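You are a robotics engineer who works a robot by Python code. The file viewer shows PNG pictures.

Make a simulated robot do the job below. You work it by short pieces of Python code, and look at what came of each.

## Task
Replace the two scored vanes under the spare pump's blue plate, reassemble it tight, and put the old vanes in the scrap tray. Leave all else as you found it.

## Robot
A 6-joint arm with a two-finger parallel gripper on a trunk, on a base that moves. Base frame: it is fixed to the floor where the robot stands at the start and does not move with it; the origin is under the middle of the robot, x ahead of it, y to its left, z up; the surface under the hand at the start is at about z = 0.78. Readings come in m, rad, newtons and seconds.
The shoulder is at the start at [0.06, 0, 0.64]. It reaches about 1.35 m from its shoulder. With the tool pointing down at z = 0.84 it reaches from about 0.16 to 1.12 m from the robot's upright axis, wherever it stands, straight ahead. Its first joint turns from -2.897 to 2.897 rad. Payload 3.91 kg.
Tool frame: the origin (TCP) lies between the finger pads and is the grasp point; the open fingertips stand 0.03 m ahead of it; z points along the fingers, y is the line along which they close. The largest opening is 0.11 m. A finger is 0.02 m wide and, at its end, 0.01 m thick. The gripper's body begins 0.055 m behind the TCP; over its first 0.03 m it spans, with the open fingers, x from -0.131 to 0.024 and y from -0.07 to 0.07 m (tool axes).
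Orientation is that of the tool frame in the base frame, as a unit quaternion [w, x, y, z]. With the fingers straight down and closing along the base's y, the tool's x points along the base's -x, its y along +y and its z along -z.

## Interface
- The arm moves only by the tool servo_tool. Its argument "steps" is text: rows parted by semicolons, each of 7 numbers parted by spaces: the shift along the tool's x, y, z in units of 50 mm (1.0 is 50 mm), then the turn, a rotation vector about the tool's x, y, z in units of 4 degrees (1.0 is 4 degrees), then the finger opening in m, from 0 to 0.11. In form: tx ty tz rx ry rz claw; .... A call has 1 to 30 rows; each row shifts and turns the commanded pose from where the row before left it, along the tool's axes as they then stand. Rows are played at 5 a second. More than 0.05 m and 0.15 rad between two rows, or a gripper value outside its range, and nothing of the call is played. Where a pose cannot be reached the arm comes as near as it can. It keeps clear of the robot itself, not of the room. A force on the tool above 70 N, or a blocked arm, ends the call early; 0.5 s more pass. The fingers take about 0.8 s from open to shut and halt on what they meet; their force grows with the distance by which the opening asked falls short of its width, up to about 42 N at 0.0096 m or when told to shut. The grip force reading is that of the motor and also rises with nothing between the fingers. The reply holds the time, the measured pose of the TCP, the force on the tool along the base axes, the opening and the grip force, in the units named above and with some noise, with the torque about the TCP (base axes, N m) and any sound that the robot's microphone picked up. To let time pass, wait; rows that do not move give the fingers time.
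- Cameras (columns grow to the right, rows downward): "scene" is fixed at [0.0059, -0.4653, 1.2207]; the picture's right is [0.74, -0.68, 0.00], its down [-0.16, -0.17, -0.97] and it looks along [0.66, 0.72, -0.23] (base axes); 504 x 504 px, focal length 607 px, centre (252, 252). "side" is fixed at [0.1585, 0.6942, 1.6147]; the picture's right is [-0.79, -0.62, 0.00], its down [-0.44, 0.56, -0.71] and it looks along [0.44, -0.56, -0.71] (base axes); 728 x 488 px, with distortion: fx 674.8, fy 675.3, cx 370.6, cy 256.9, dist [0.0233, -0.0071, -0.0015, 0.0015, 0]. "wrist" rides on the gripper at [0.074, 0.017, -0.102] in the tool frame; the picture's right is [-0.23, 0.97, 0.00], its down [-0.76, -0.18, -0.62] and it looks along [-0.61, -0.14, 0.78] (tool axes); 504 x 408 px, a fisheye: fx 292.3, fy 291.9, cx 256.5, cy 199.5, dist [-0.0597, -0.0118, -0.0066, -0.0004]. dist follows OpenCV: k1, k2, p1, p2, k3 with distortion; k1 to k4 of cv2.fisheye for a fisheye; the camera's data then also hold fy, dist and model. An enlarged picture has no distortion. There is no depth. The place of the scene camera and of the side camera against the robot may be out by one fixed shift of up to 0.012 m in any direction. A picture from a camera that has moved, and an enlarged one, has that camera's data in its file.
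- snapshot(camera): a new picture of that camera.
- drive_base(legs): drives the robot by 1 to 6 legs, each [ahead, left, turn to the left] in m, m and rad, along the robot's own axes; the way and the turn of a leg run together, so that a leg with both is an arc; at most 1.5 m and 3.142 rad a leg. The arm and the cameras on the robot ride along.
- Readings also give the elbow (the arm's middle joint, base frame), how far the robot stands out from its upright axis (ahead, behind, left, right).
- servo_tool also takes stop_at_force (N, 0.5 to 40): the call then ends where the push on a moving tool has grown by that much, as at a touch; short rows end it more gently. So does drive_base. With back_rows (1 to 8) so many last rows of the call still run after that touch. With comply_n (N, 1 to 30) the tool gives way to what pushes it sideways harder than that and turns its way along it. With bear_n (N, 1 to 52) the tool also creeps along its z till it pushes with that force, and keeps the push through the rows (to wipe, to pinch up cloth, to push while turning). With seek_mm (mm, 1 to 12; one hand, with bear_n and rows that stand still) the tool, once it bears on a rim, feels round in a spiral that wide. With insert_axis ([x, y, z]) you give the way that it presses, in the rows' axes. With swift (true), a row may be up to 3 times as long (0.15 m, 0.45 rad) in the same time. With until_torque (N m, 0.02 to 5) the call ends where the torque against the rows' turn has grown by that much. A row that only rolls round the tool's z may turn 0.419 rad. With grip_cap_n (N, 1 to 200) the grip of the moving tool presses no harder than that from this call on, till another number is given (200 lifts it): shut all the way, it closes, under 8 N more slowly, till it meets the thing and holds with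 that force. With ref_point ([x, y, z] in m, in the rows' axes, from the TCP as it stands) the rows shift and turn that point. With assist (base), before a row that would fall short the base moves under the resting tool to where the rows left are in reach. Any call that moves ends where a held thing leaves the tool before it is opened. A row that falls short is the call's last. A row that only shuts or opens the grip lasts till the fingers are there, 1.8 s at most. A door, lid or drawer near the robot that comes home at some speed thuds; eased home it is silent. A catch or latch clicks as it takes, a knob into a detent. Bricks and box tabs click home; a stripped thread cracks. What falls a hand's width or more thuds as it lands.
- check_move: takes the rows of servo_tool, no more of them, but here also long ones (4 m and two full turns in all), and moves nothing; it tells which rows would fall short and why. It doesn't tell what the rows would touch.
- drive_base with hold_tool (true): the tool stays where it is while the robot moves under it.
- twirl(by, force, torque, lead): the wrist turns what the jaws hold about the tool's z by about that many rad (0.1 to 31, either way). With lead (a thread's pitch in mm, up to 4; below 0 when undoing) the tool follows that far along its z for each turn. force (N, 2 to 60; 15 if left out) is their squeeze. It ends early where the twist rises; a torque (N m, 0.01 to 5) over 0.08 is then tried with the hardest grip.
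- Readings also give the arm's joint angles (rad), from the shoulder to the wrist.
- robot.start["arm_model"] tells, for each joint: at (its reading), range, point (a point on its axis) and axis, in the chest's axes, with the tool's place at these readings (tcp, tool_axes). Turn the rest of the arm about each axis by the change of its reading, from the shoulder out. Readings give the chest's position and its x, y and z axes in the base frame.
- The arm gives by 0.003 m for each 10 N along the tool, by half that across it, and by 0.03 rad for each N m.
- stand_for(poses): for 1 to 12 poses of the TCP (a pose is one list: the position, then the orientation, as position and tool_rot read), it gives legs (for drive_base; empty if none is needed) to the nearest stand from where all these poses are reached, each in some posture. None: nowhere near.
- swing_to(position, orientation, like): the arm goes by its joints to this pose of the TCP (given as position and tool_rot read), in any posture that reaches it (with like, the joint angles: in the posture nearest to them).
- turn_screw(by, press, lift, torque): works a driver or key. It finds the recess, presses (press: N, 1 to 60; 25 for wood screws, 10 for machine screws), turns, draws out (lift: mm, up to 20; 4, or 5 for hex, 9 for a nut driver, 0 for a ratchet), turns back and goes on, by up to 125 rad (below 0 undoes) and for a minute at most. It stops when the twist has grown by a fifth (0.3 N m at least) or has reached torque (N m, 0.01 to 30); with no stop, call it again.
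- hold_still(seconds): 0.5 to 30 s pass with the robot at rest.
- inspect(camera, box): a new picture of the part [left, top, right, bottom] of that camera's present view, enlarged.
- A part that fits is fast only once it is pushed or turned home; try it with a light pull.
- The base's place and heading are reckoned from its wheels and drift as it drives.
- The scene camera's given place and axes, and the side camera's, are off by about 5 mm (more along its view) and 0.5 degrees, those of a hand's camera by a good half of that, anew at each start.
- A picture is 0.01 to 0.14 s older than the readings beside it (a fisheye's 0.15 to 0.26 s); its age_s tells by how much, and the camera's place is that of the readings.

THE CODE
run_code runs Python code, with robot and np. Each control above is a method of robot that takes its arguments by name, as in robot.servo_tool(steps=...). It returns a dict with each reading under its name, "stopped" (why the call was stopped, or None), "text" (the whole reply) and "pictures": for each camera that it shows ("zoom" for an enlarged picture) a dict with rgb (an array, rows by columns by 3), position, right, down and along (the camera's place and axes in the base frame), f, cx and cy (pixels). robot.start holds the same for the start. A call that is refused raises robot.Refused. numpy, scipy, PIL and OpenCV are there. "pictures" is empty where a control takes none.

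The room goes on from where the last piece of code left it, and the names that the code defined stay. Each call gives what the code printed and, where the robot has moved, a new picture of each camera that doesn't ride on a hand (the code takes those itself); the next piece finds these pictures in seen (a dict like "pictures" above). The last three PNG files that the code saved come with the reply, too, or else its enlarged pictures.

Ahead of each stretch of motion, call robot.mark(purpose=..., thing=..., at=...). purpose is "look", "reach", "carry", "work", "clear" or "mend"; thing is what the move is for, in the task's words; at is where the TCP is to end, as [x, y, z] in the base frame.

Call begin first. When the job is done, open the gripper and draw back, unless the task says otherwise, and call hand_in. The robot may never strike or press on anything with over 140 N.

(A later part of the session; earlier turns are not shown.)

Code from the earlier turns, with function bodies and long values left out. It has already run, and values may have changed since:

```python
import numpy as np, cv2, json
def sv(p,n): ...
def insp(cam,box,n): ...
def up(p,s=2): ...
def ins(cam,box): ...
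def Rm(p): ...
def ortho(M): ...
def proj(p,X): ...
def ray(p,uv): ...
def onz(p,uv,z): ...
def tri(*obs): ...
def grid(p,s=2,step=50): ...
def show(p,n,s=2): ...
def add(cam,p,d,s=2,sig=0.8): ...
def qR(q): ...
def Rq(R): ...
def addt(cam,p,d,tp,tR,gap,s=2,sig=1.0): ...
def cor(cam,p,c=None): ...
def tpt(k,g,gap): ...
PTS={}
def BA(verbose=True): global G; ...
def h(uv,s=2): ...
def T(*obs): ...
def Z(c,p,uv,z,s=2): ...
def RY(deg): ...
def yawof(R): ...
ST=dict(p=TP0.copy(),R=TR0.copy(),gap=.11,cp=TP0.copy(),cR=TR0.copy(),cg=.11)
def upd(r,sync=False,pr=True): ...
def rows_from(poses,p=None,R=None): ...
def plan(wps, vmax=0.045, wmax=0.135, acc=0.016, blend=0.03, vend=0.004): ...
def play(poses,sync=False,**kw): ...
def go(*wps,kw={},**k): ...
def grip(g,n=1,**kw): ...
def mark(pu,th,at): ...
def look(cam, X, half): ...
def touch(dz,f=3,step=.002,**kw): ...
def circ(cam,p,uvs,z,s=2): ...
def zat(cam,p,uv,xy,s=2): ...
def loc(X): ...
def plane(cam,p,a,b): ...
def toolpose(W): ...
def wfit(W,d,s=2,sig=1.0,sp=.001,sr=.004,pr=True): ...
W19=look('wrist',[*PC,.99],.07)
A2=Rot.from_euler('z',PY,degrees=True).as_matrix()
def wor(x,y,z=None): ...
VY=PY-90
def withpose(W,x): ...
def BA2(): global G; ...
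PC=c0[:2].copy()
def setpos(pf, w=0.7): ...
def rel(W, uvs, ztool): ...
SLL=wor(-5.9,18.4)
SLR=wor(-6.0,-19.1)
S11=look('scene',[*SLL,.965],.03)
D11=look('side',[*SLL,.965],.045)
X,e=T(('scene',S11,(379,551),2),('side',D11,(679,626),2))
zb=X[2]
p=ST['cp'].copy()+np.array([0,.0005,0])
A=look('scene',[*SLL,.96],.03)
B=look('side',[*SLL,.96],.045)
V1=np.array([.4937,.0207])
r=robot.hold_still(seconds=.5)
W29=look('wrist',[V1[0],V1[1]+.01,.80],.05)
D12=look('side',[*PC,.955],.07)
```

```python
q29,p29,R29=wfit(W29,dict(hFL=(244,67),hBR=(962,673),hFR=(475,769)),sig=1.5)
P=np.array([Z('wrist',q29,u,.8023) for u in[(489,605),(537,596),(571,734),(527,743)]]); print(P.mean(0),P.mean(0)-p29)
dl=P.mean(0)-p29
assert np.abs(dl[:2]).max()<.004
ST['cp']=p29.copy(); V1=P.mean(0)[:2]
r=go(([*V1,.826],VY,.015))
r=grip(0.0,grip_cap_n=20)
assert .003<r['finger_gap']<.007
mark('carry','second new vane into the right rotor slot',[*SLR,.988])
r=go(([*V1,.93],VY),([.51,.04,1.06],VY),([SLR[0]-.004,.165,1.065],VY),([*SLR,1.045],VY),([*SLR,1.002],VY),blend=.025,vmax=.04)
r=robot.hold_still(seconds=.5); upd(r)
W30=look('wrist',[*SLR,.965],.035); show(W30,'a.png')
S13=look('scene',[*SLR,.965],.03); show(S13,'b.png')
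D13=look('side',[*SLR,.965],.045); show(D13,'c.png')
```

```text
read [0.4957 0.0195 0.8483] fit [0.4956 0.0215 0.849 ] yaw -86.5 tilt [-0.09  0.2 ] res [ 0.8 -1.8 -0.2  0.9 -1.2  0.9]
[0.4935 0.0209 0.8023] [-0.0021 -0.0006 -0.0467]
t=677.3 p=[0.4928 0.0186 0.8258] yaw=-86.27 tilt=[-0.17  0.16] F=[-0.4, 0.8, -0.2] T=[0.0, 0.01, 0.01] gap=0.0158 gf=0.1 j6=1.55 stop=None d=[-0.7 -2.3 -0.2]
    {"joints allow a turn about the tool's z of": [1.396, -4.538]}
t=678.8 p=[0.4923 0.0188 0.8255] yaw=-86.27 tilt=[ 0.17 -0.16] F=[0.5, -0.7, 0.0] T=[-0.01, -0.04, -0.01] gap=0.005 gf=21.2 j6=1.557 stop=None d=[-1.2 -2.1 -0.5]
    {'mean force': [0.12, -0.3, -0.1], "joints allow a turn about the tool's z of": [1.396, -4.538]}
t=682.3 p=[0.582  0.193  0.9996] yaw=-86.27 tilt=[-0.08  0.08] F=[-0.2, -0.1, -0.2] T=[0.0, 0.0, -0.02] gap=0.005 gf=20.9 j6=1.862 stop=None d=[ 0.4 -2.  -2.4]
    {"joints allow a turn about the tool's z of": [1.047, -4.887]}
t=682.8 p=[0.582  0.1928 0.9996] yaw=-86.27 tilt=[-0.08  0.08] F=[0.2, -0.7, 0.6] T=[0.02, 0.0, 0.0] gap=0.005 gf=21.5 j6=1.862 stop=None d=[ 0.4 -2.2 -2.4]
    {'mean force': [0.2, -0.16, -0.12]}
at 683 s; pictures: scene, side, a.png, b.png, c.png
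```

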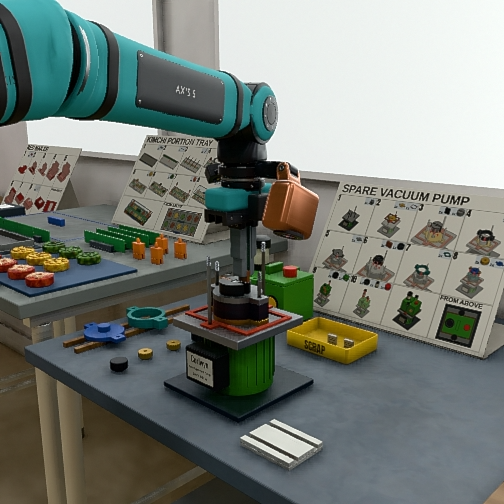

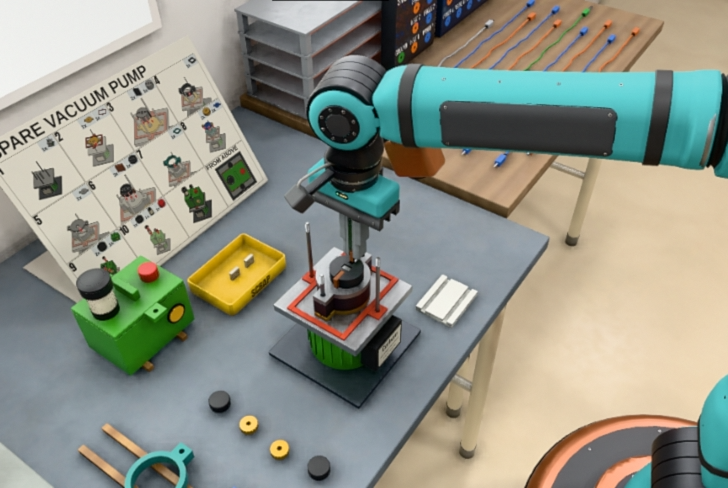

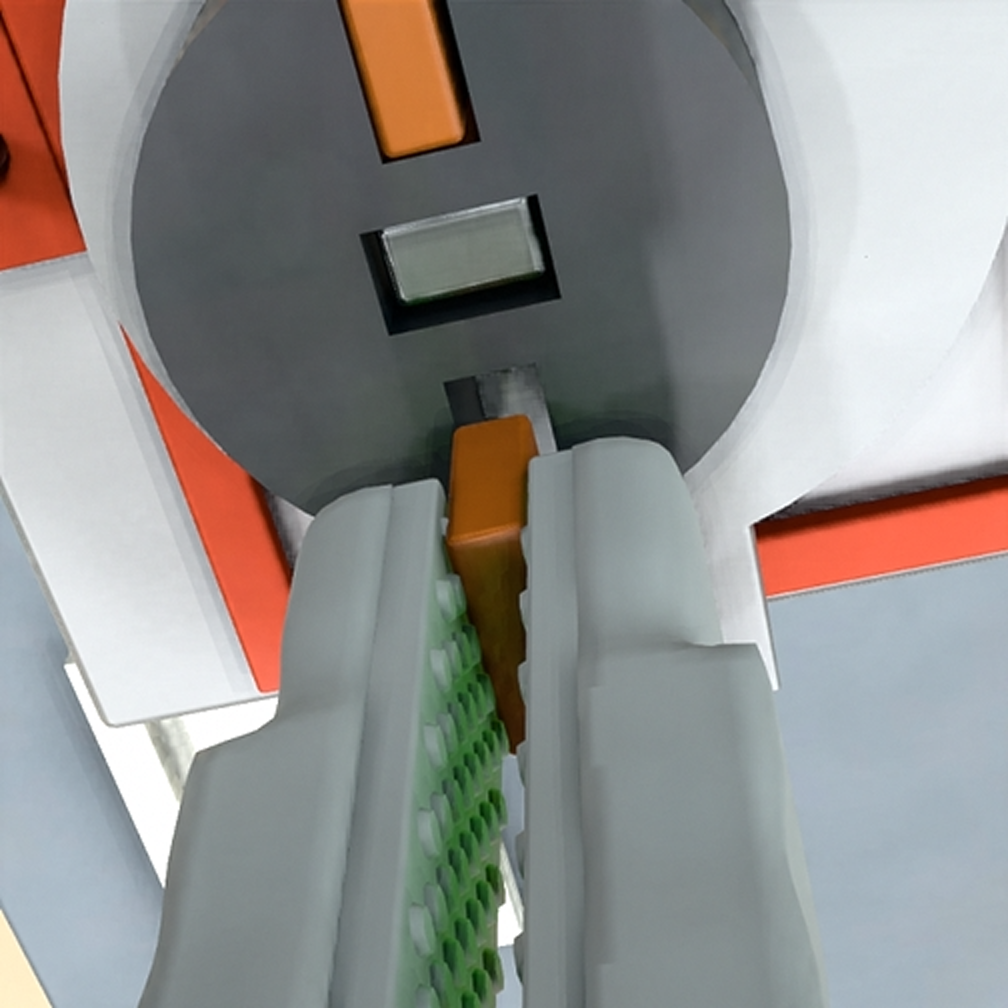

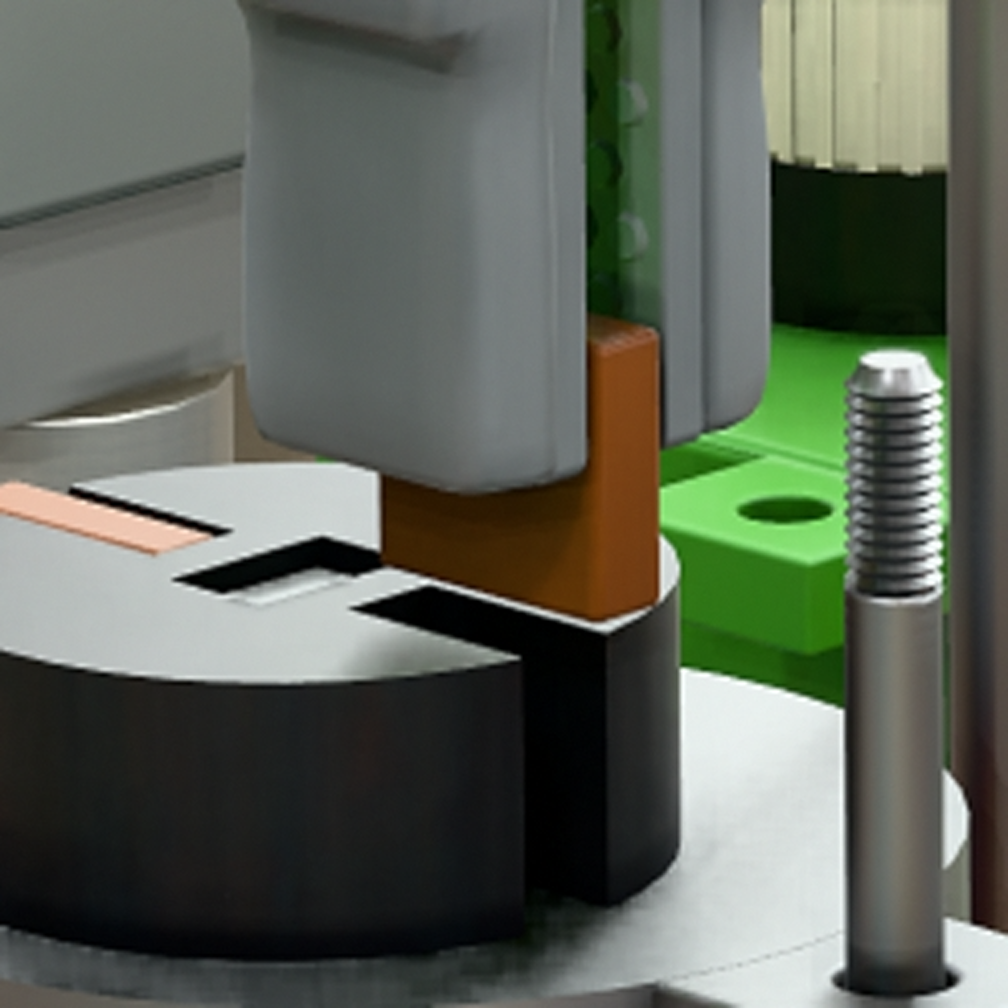

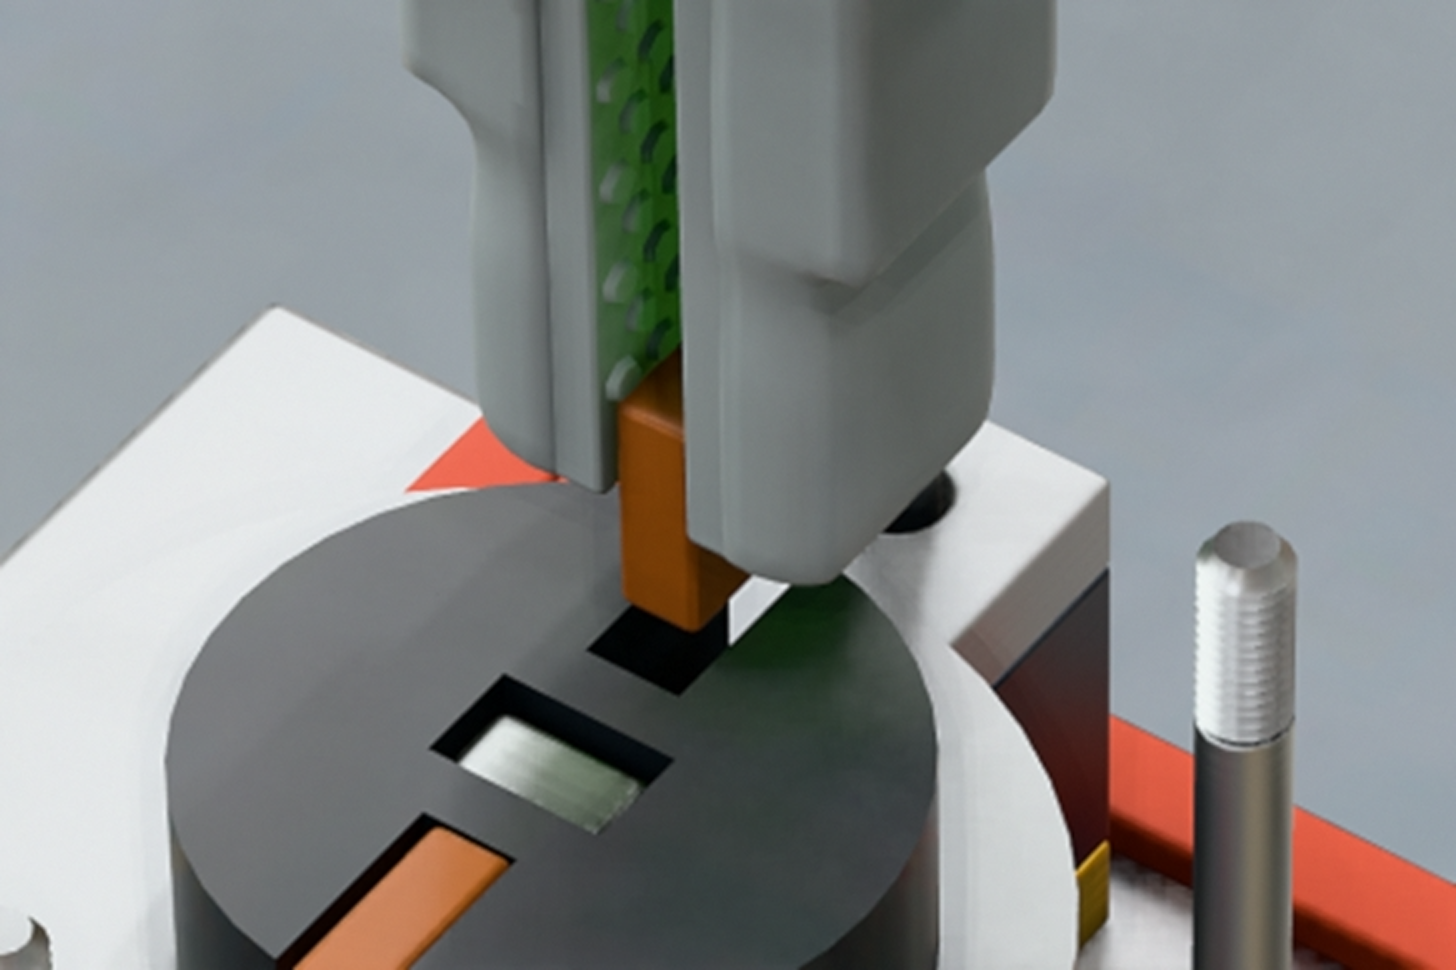

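```python
X,e=T(('scene',S13,(381,566),2),('side',D13,(699,636),2)); print(loc(X),e)
zb=X[2]
print('vane bottom',[loc(Z('side',D13,(623,601),zb)),loc(Z('scene',S13,(592,623),zb)),loc(Z('scene',S13,(659,604),zb))])
print('slot',[loc(Z('scene',S13,u,.9574)) for u in[(352,609),(432,586),(522,657),(608,632)]],[loc(Z('side',D13,u,.9574)) for u in[(587,651),(680,696)]])
```

```text
[ -9.3 -11.5 960.5] [0.0, 0.0]
vane bottom [array([ -3.6, -11.3, 960.5]), array([ -9.1, -29.3, 960.5]), array([ -3.5, -29.5, 960.5])]
slot [array([ -9.6,  -9.3, 957.4]), array([ -2.8,  -9.4, 957.4]), array([ -9.7, -24. , 957.4]), array([ -2.5, -24.2, 957.4])] [array([ -2.5,  -8.9, 957.4]), array([ -9.6,  -9. , 957.4])]
at 683 s; pictures: none, as the robot has not moved
```

```python
p=ST['cp'].copy()+A2@np.array([.00025,.0014,0])
r=play([(p+np.array([0,0,dz]),ST['cR'],0) for dz in(-.0005,-.002,-.004,-.006,-.008,-.010,-.012)],stop_at_force=3)
assert not r['stopped']
mark('clear','second new vane',[*SLR,1.03])
r=grip(.012,n=2)
ST['cp']=ST['cp']+np.array([0,-.001,-.001])
RBk=np.array([.6293,.5446])
mark('reach','teal ring',[*RBk,.8255])
r=go(([*SLR,1.06],VY,.02),([.60,.39,1.06],-62,.06),([*RBk,.94],-42,.09),([*RBk,.86],-42,.09),blend=.03)
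r=robot.hold_still(seconds=.5); upd(r)
W31=look('wrist',[*RBk,.807],.07); show(W31,'a.png')
S14=look('scene',[*PC,.955],.05); show(S14,'b.png')
```

```text
t=684.3 p=[0.5804 0.1944 0.9965] yaw=-86.27 tilt=[-0.08  0.08] F=[0.0, -0.3, 0.0] T=[0.0, -0.03, -0.01] gap=0.005 gf=21.6 j6=1.866 stop=stopped in row 5: the force on the tool changed by as much as was asked; the commanded pose now lies on the row's line, as far along as the tool got d=[0. 0. 0.]
    {"joints allow a turn about the tool's z of": [1.047, -4.887], 'stopped in row 5': "the force on the tool changed by as much as was asked; the commanded pose now lies on the row's line, as far along as the tool got"}
Traceback (most recent call last):
  File "code65", line 4, in <module>
    assert not r['stopped']
           ^^^^^^^^^^^^^^^^
AssertionError
at 684 s; pictures: scene, side
```

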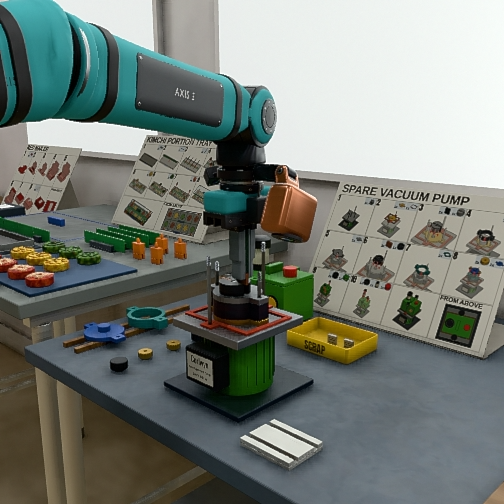

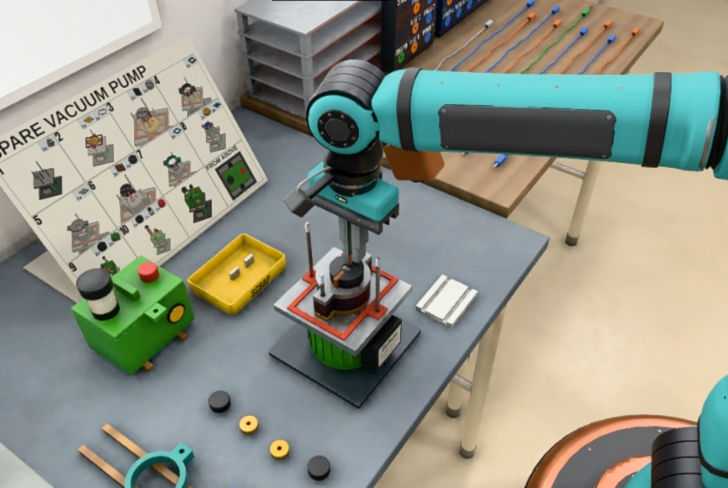

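```python
W30=look('wrist',[*SLR,.965],.035); show(W30,'a.png')
S13=look('scene',[*SLR,.965],.03); show(S13,'b.png')
D13=look('side',[*SLR,.965],.045); show(D13,'c.png')
```

```text
at 684 s; pictures: a.png, b.png, c.png
```

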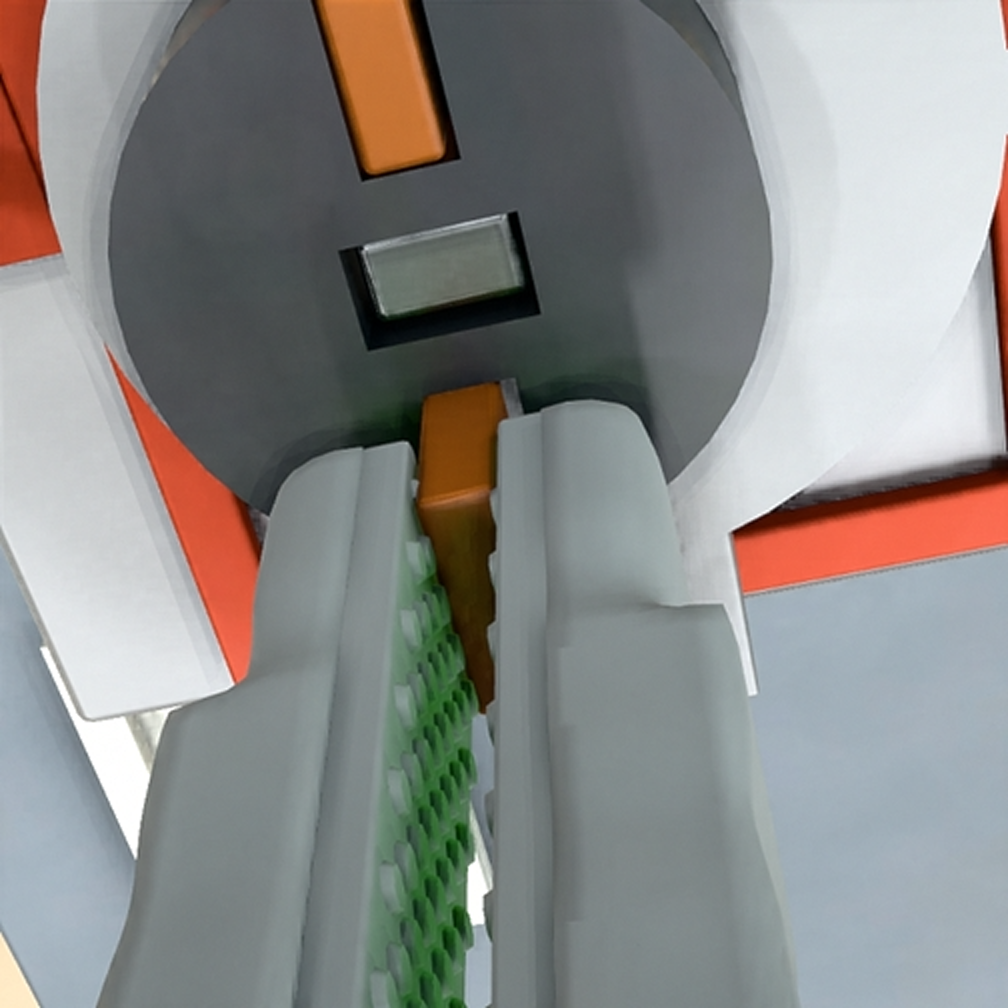

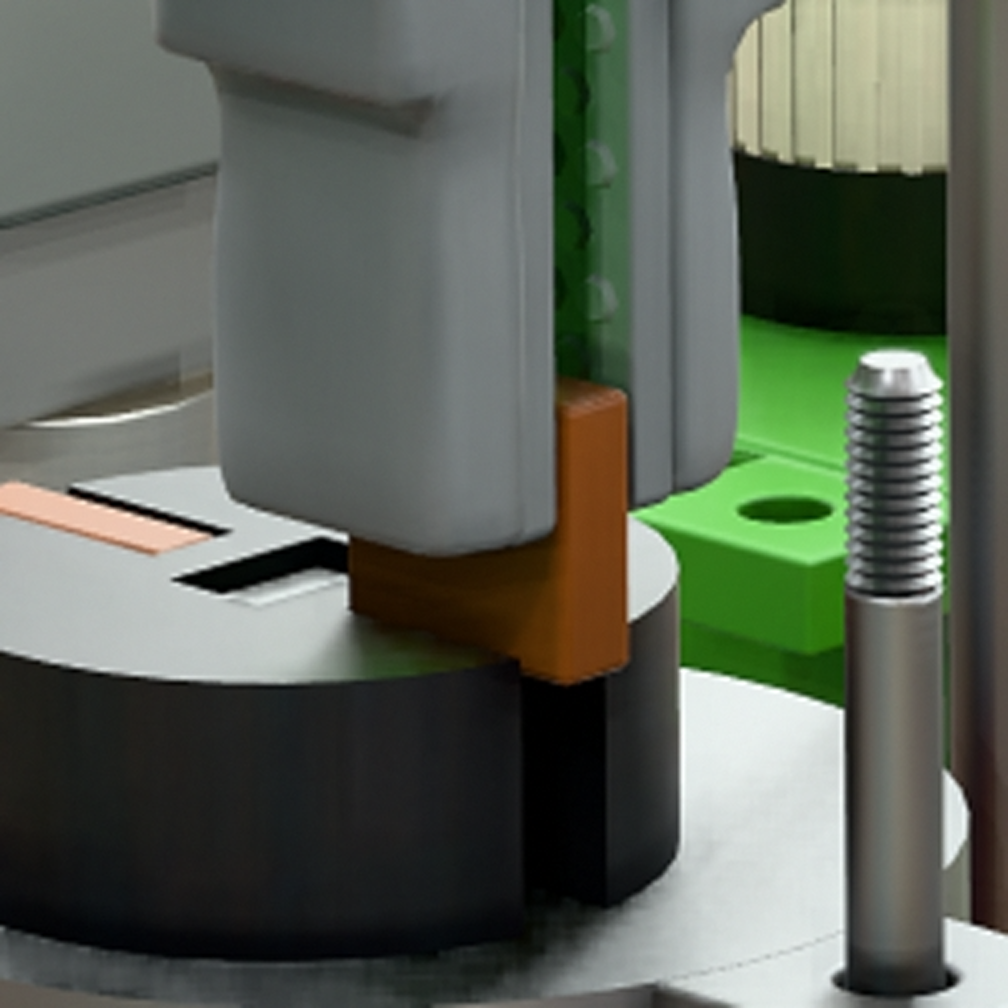

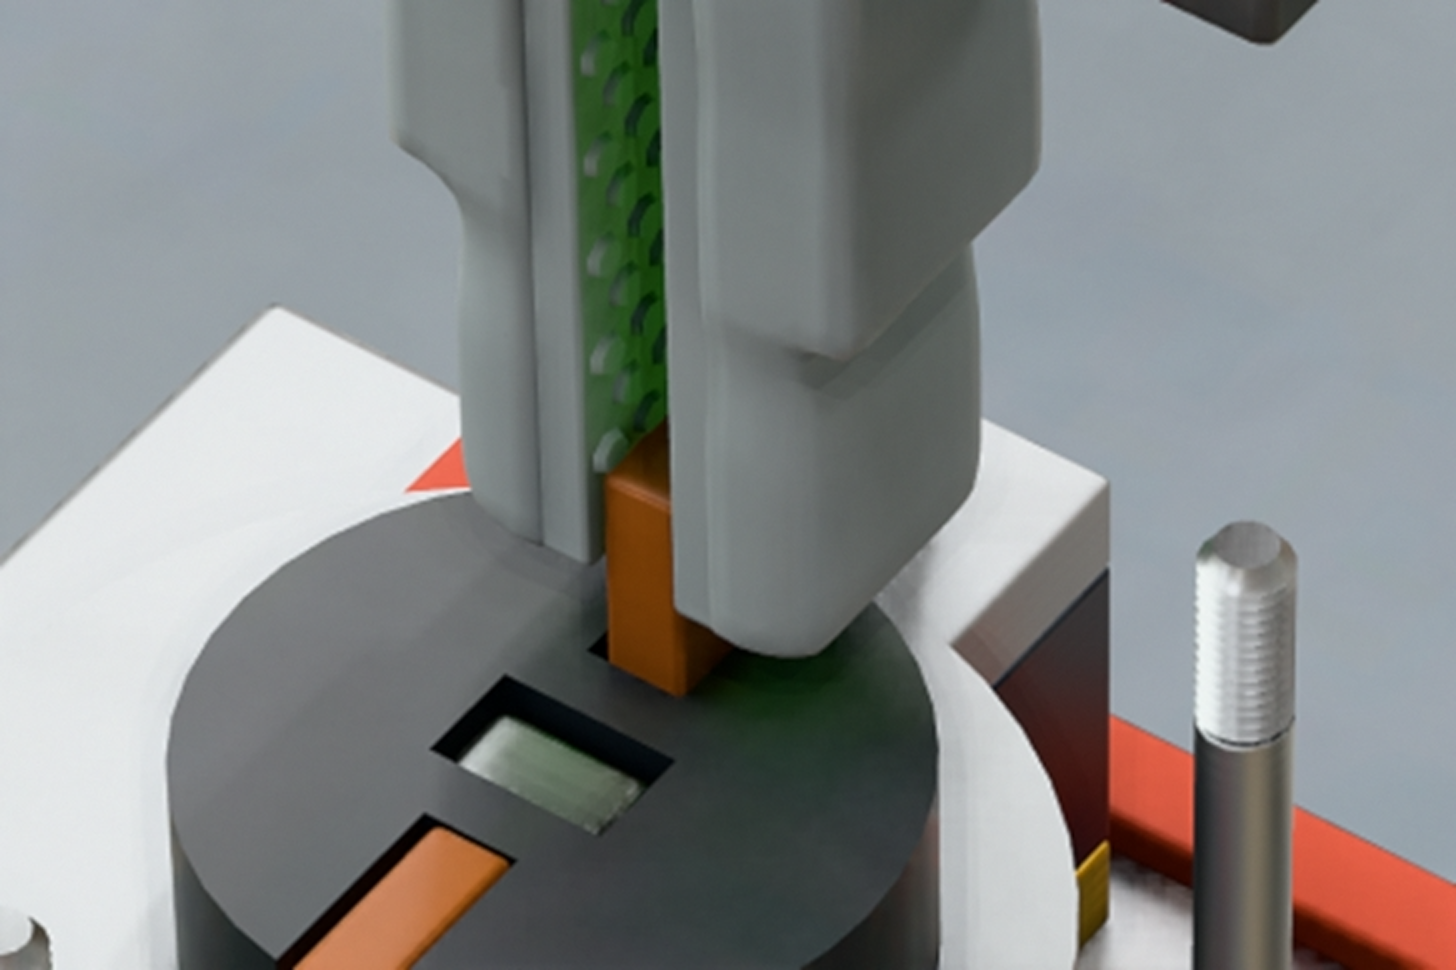

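```python
p=ST['cp'].copy()+A2@np.array([.0006,-.0005,0])
r=play([(p+np.array([0,0,dz]),ST['cR'],0) for dz in(0,-.0015,-.003,-.0045,-.006,-.0075)],stop_at_force=4)
A=look('scene',[*SLR,.96],.03); show(A,'b.png',1)
B=look('side',[*SLR,.96],.045); show(B,'c.png',1)
```

```text
t=686.0 p=[0.5811 0.1942 0.9897] yaw=-86.35 tilt=[0.08 0.08] F=[0.9, 0.5, 0.9] T=[0.02, -0.08, -0.02] gap=0.005 gf=20.8 j6=1.868 stop=None d=[0.1 0.3 0.7]
    {"joints allow a turn about the tool's z of": [1.047, -4.887]}
at 686 s; pictures: scene, side, b.png, c.png
```

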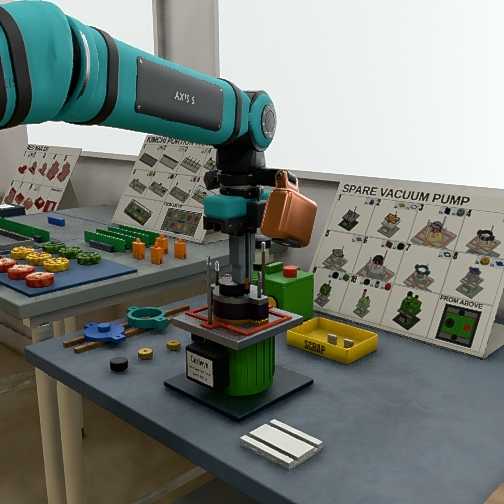

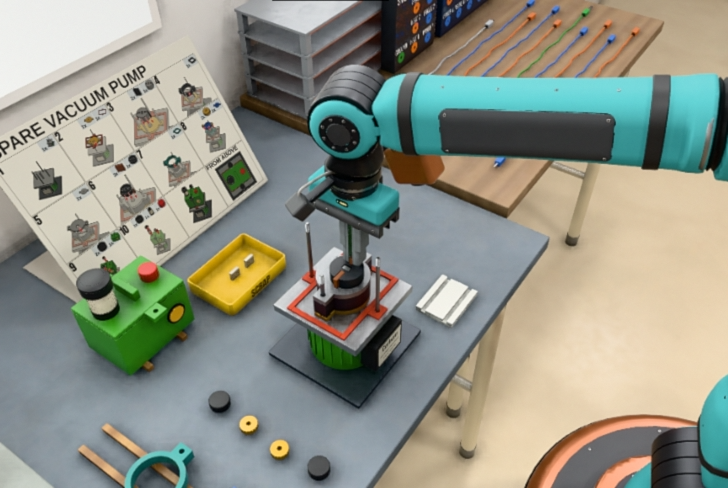

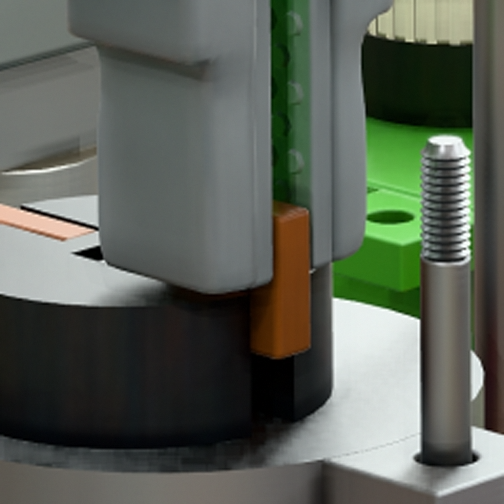

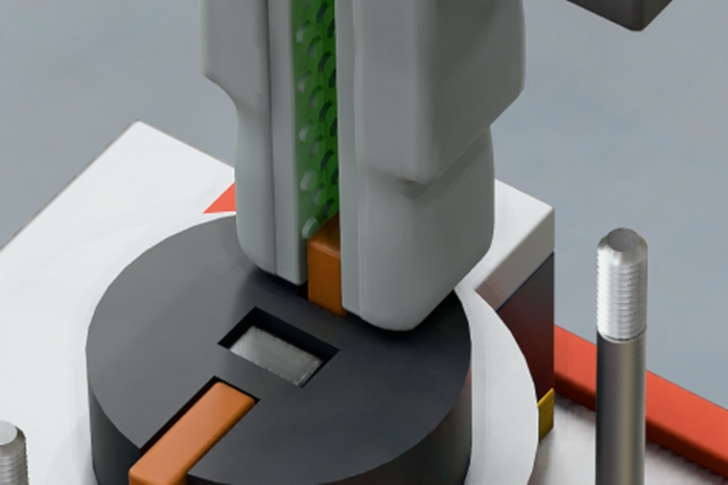

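```python
mark('clear','second new vane',[*SLR,1.03])
r=grip(.012,n=2)
RBk=np.array([.6293,.5446])
mark('reach','teal ring',[*RBk,.8255])
r=go(([*SLR,1.06],VY,.02),([.60,.39,1.06],-62,.06),([*RBk,.94],-42,.09),([*RBk,.86],-42,.09),blend=.03)
r=robot.hold_still(seconds=.5); upd(r)
W31=look('wrist',[*RBk,.807],.07); show(W31,'a.png')
S14=look('scene',[*PC,.955],.05); show(S14,'b.png')
```

```text
t=686.5 p=[0.5801 0.1934 0.9897] yaw=-86.35 tilt=[0.08 0.08] F=[0.1, 0.4, -0.6] T=[0.01, 0.0, 0.01] gap=0.0118 gf=0.0 j6=1.866 stop=None d=[-0.9 -0.5  0.7]
    {'mean force': [0.49, -0.15, 0.26], "joints allow a turn about the tool's z of": [1.047, -4.887]}
t=690.2 p=[0.629  0.5454 0.8586] yaw=-41.94 tilt=[ 0.32 -0.12] F=[-0.9, -0.3, -0.3] T=[0.04, 0.01, 0.01] gap=0.0894 gf=0.0 j6=1.501 stop=None d=[-0.3  0.8 -1.4]
    {"joints allow a turn about the tool's z of": [1.396, -4.363]}
t=690.7 p=[0.6291 0.5453 0.8584] yaw=-41.94 tilt=[ 0.32 -0.12] F=[0.1, -0.7, 0.3] T=[-0.03, -0.01, -0.01] gap=0.0894 gf=0.0 j6=1.501 stop=None d=[-0.2  0.7 -1.6]
    {'mean force': [-0.15, -0.34, 0.15]}
at 691 s; pictures: scene, side, a.png, b.png
```

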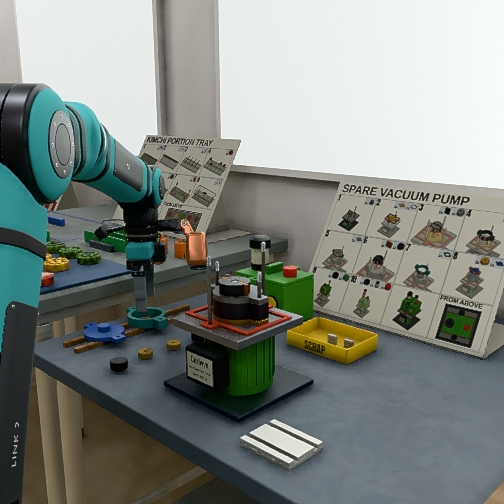

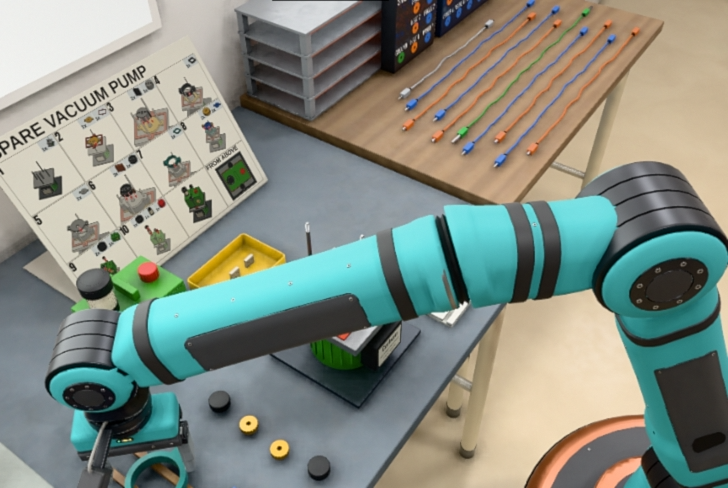

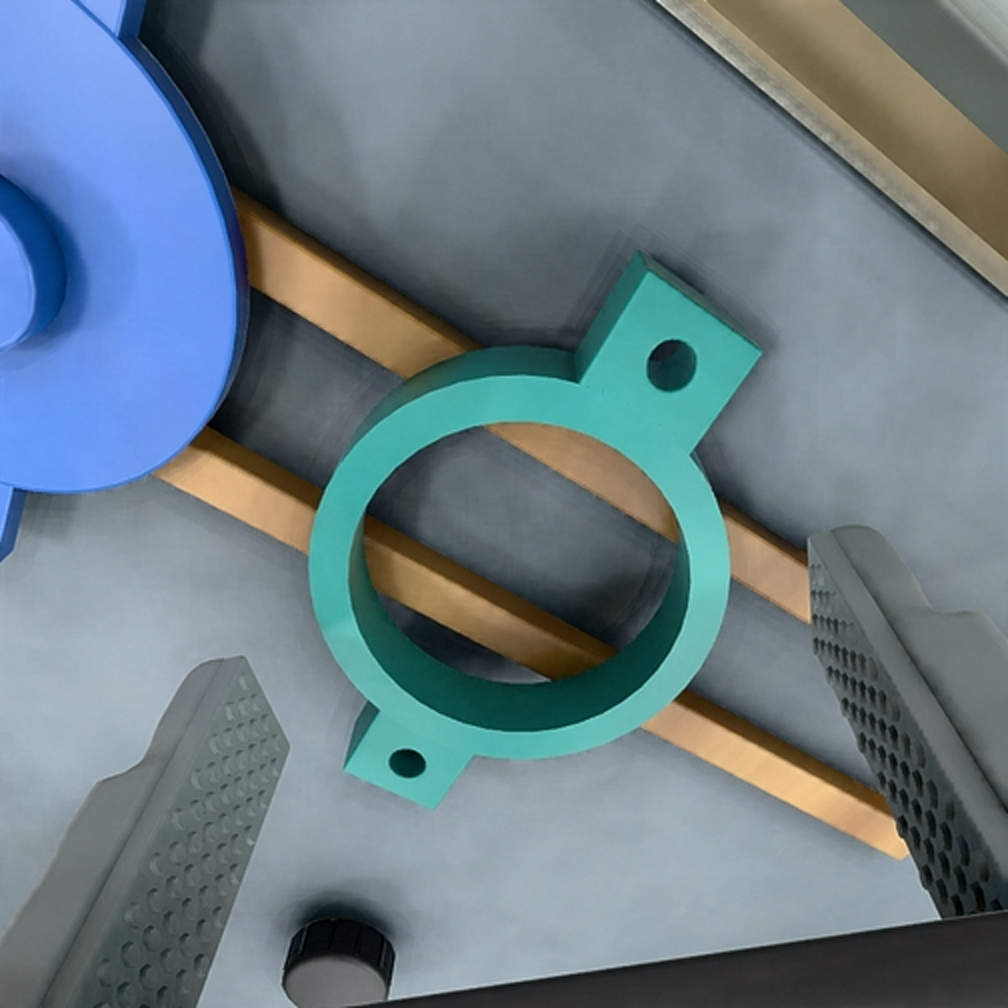

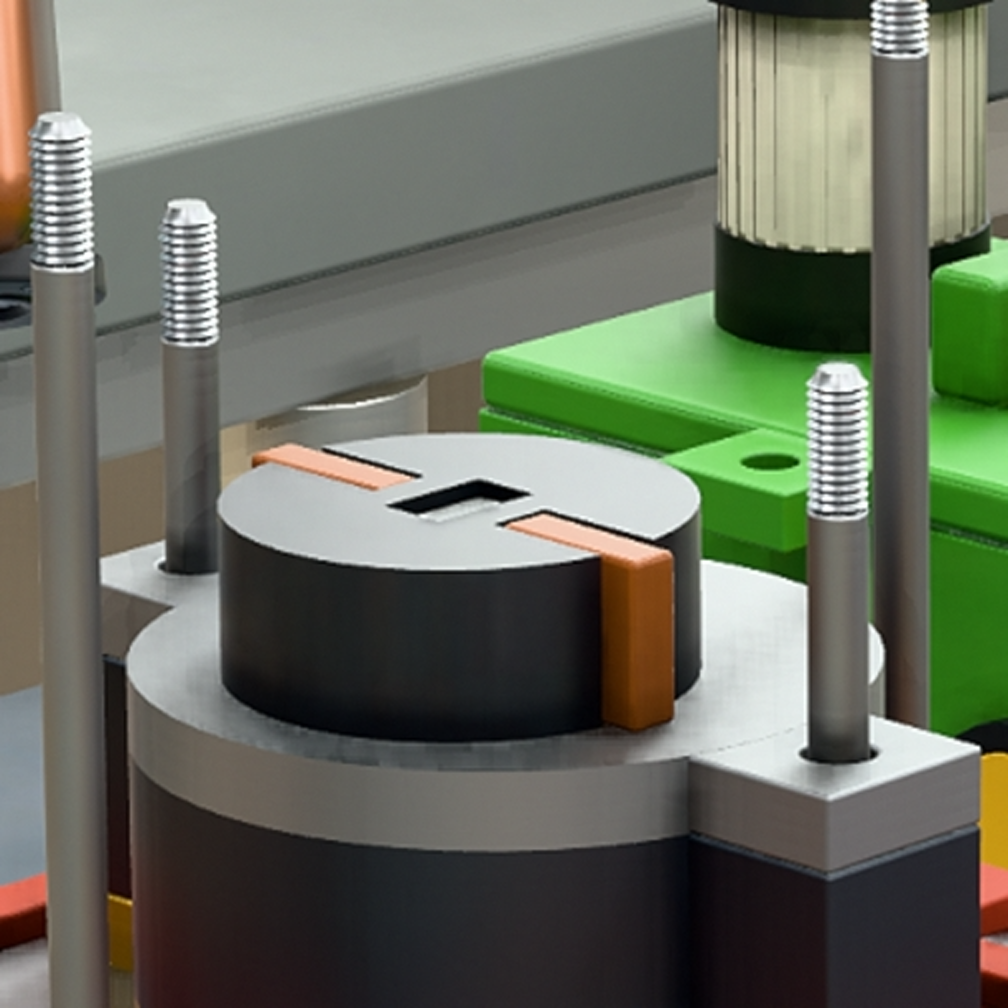

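```python
DS=np.linalg.norm(PTS['tL']-PTS['tR']); print(DS)
def holes(W,a,b,D):
    from scipy.optimize import brentq
    z=brentq(lambda z:np.linalg.norm(np.subtract(*rel(W,[a,b],z)))-D,-.03,.15); P=rel(W,[a,b],z); d=P[0]-P[1]
    return P.mean(0),np.degrees(np.arctan2(d[0],d[1]))
m,an=holes(W31,(673,365),(407,762),DS); print(m,an)
m0,an0=holes(W19,(679,380),(402,762),DS); print('as carried',m0,an0)
dl=ST['cR']@(m-np.array([0,0,m0[2]])); print(dl)
assert np.abs(dl[:2]).max()<.004
tg=ST['cp']+dl
r=go((tg,-42,.087))
r=grip(0.0,grip_cap_n=30)
assert .074<r['finger_gap']<.078
mark('carry','teal ring back onto the studs',[*PC,.975])
r=go(([*tg[:2],.93],-42),([.61,.40,1.06],-42),([*PC,1.07],-42),([*PC,1.018],-42),blend=.03,vmax=.04)
r=robot.hold_still(seconds=.5); upd(r)
W32=look('wrist',[*PC,.99],.07); show(W32,'a.png')
S15=look('scene',[*PC,.98],.06); show(S15,'b.png')
D15=look('side',[*PC,.985],.09); show(D15,'c.png')
```

```text
0.09149787092024543
[-0.0002 -0.0016  0.0507] 45.24454056830208
as carried [0.0004 0.     0.0166] 45.453435892253935
[-0.0009 -0.0013 -0.0341]
t=691.9 p=[0.6284 0.5449 0.8252] yaw=-41.94 tilt=[ 0.28 -0.23] F=[-0.8, 0.5, -0.5] T=[-0.02, -0.04, -0.02] gap=0.0871 gf=0.1 j6=1.501 stop=None d=[ 0.   1.6 -0.7]
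    {"joints allow a turn about the tool's z of": [1.396, -4.363]}
t=693.2 p=[0.6284 0.5448 0.8254] yaw=-41.94 tilt=[ 0.24 -0.34] F=[-1.5, -0.8, 2.2] T=[-0.05, -0.12, -0.03] gap=0.0758 gf=25.4 j6=1.501 stop=None d=[ 0.   1.5 -0.5]
    {'mean force': [-0.09, -0.21, 1.17], "joints allow a turn about the tool's z of": [1.396, -4.363]}
t=697.0 p=[0.5853 0.215  1.0173] yaw=-41.94 tilt=[ 0.13 -0.3 ] F=[0.3, -0.2, -3.1] T=[0.0, 0.02, 0.01] gap=0.0758 gf=25.2 j6=1.126 stop=None d=[-1.1  0.6 -0.7]
    {"joints allow a turn about the tool's z of": [1.745, -4.014]}
t=697.5 p=[0.5854 0.2149 1.0171] yaw=-41.94 tilt=[ 0.13 -0.3 ] F=[0.0, 0.0, -2.5] T=[0.01, 0.02, -0.01] gap=0.0758 gf=25.4 j6=1.127 stop=None d=[-1.   0.5 -0.9]
    {'mean force': [-0.01, -0.06, -3.04]}
at 698 s; pictures: scene, side, a.png, b.png, c.png
```

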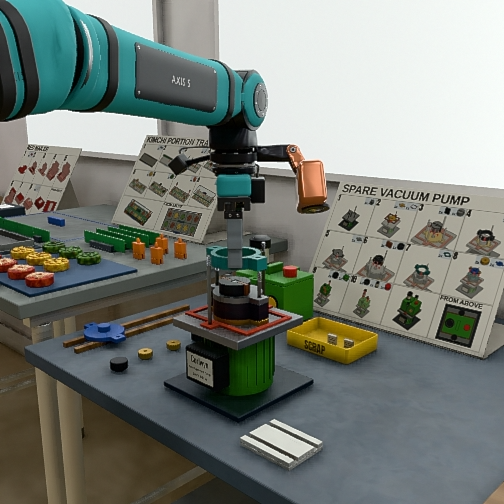

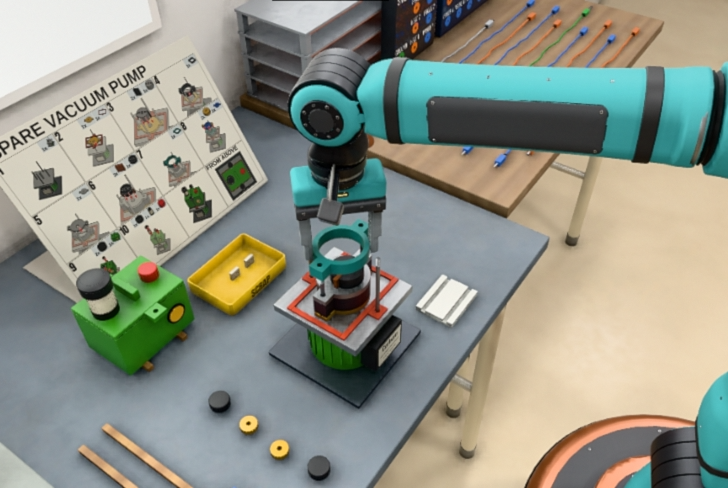

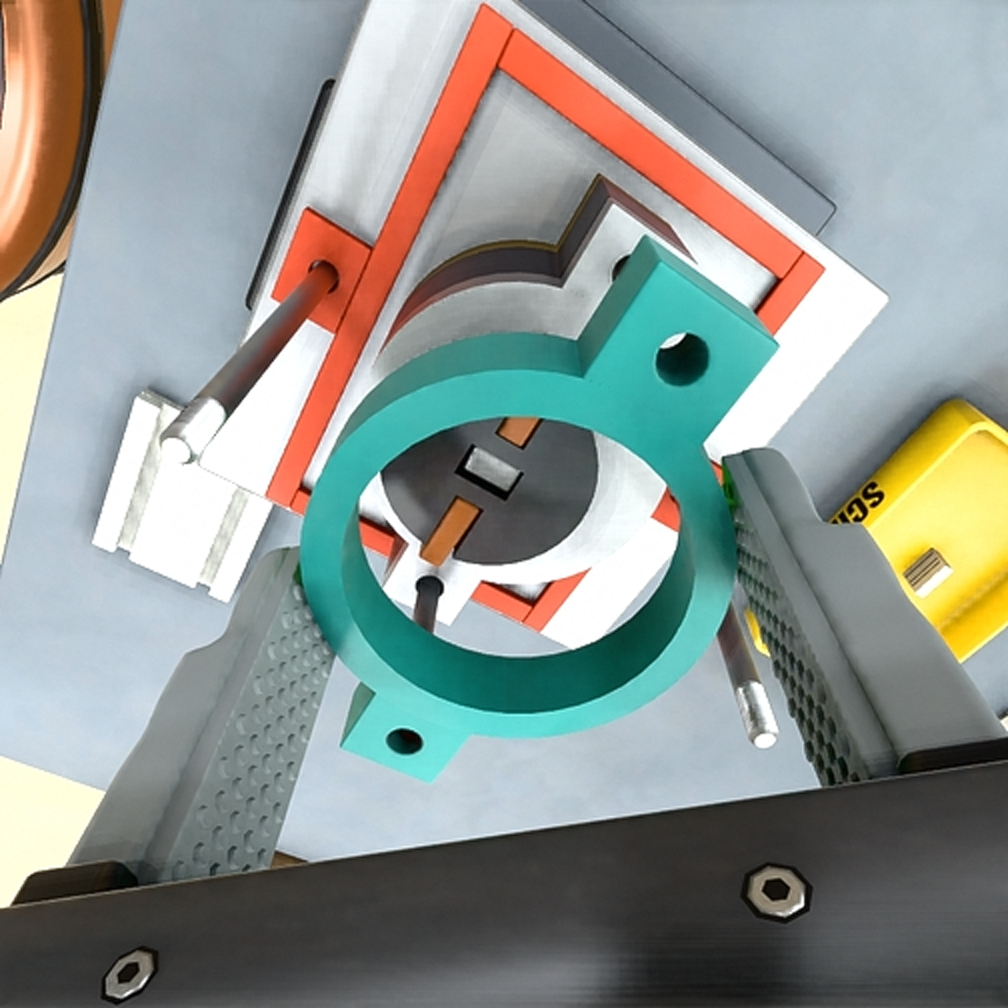

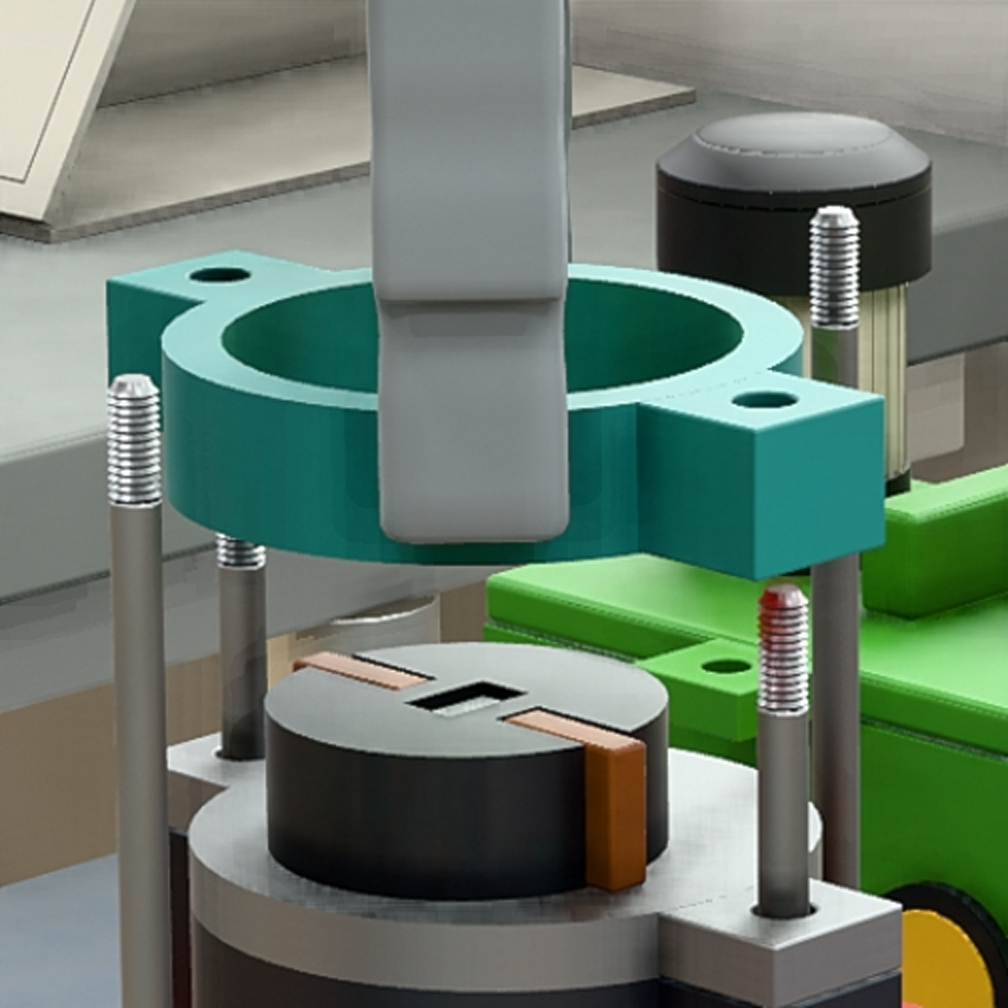

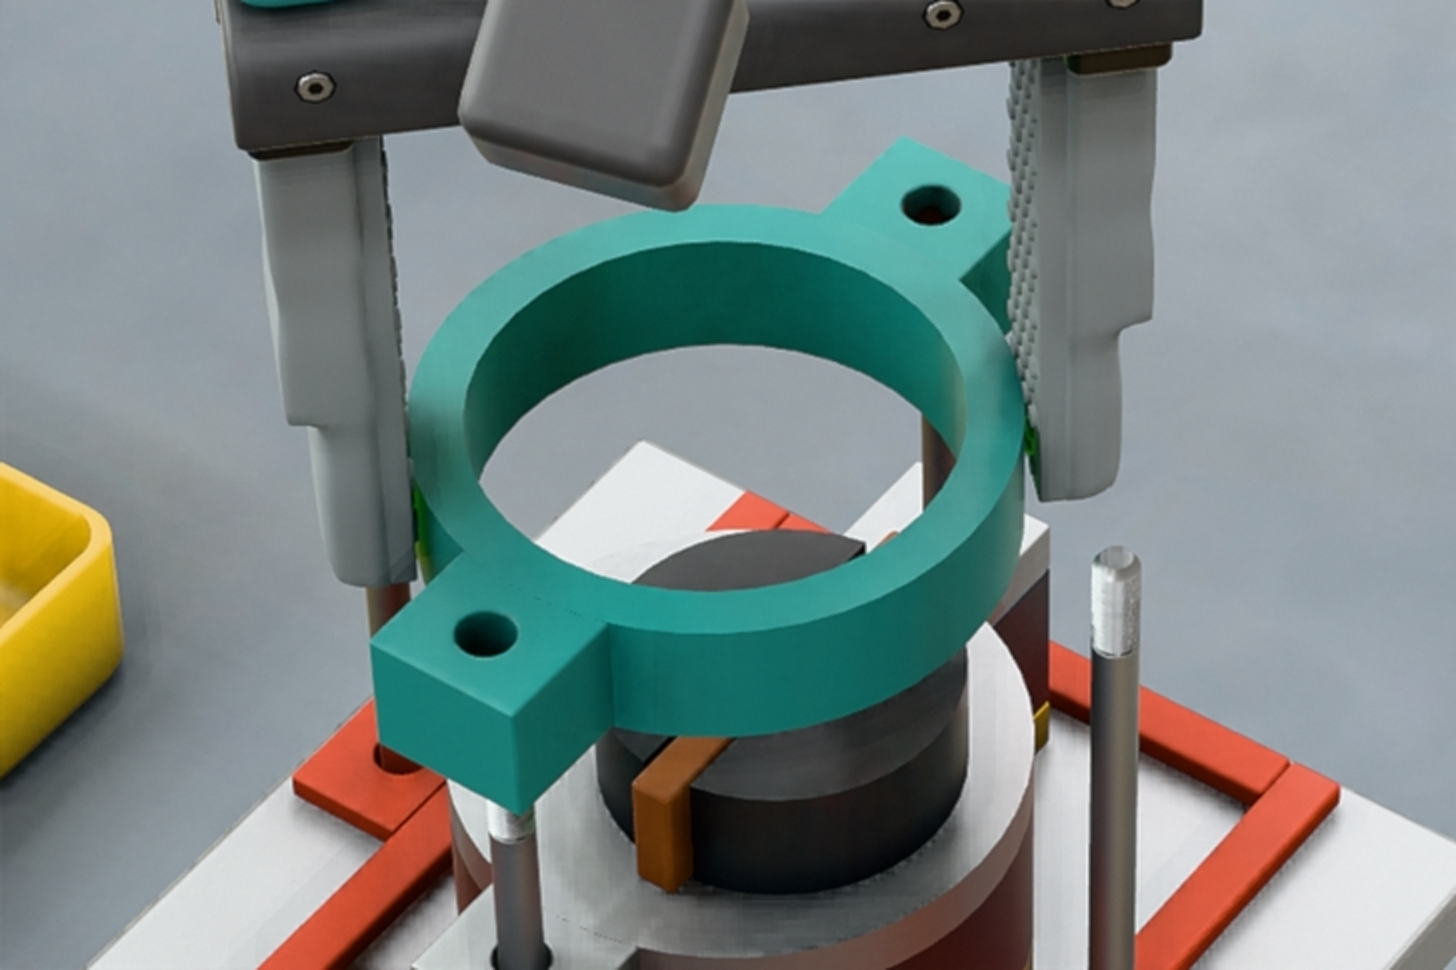

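```python
HL,e1=T(('scene',S15,(220,274),2),('side',D15,(486,634),2)); HR,e2=T(('scene',S15,(764,400),2),('side',D15,(931,204),2))
print(loc(HL),e1,loc(HR),e2,'studs',loc(PTS['tL']),loc(PTS['tR']))
q32,p32,R32=wfit(W32,dict(sF=(173,449),sB=(765,740),fBL=(888,298),gBL=(824,267),gFL=(484,3),tabL=(306,208),pBL=(835,208)))
print([loc(Z('wrist',q32,u,HL[2])) for u in[(682,358),(404,741)]])
```

```text
[  -0.2   48.5 1000.1] [0.0, 0.0] [  -0.3  -43.1 1000.1] [0.1, 0.1] studs [  0.   45.7 978.3] [  0.  -45.8 978.3]
read [0.5865 0.2164 1.0176] fit [0.5862 0.2172 1.0174] yaw -42.03 tilt [-0.01 -0.31] res [ 0.7 -0.3 -0.2  0.   0.2 -0.1  0.3  0.6 -1.1 -0.4 -0.3 -0.2  0.6  0.3]
[array([  -0. ,   48.5, 1000.1]), array([  -0. ,  -43.2, 1000.1])]
at 698 s; pictures: none, as the robot has not moved
```

```python
p=ST['cp'].copy()+A2@np.array([-.0001,-.0026,0]); z0=ST['cp'][2]
r=play([(p+np.array([0,0,dz]),ST['cR'],0) for dz in [0,-.001]+list(-.003*np.arange(1,16))],stop_at_force=5)
A=look('scene',[*PC,.96],.06); show(A,'b.png')
B=look('side',[*PC,.96],.08); show(B,'c.png')
```

```text
t=700.0 p=[0.5856 0.2123 1.0007] yaw=-41.94 tilt=[ 0.13 -0.3 ] F=[0.0, -0.4, -3.4] T=[0.01, -0.01, -0.01] gap=0.0758 gf=25.5 j6=1.121 stop=stopped in row 10: the force on the tool changed by as much as was asked; the commanded pose now lies on the row's line, as far along as the tool got d=[0. 0. 0.]
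    {"joints allow a turn about the tool's z of": [1.745, -4.014], 'stopped in row 10': "the force on the tool changed by as much as was asked; the commanded pose now lies on the row's line, as far along as the tool got"}
at 700 s; pictures: scene, side, b.png, c.png
```

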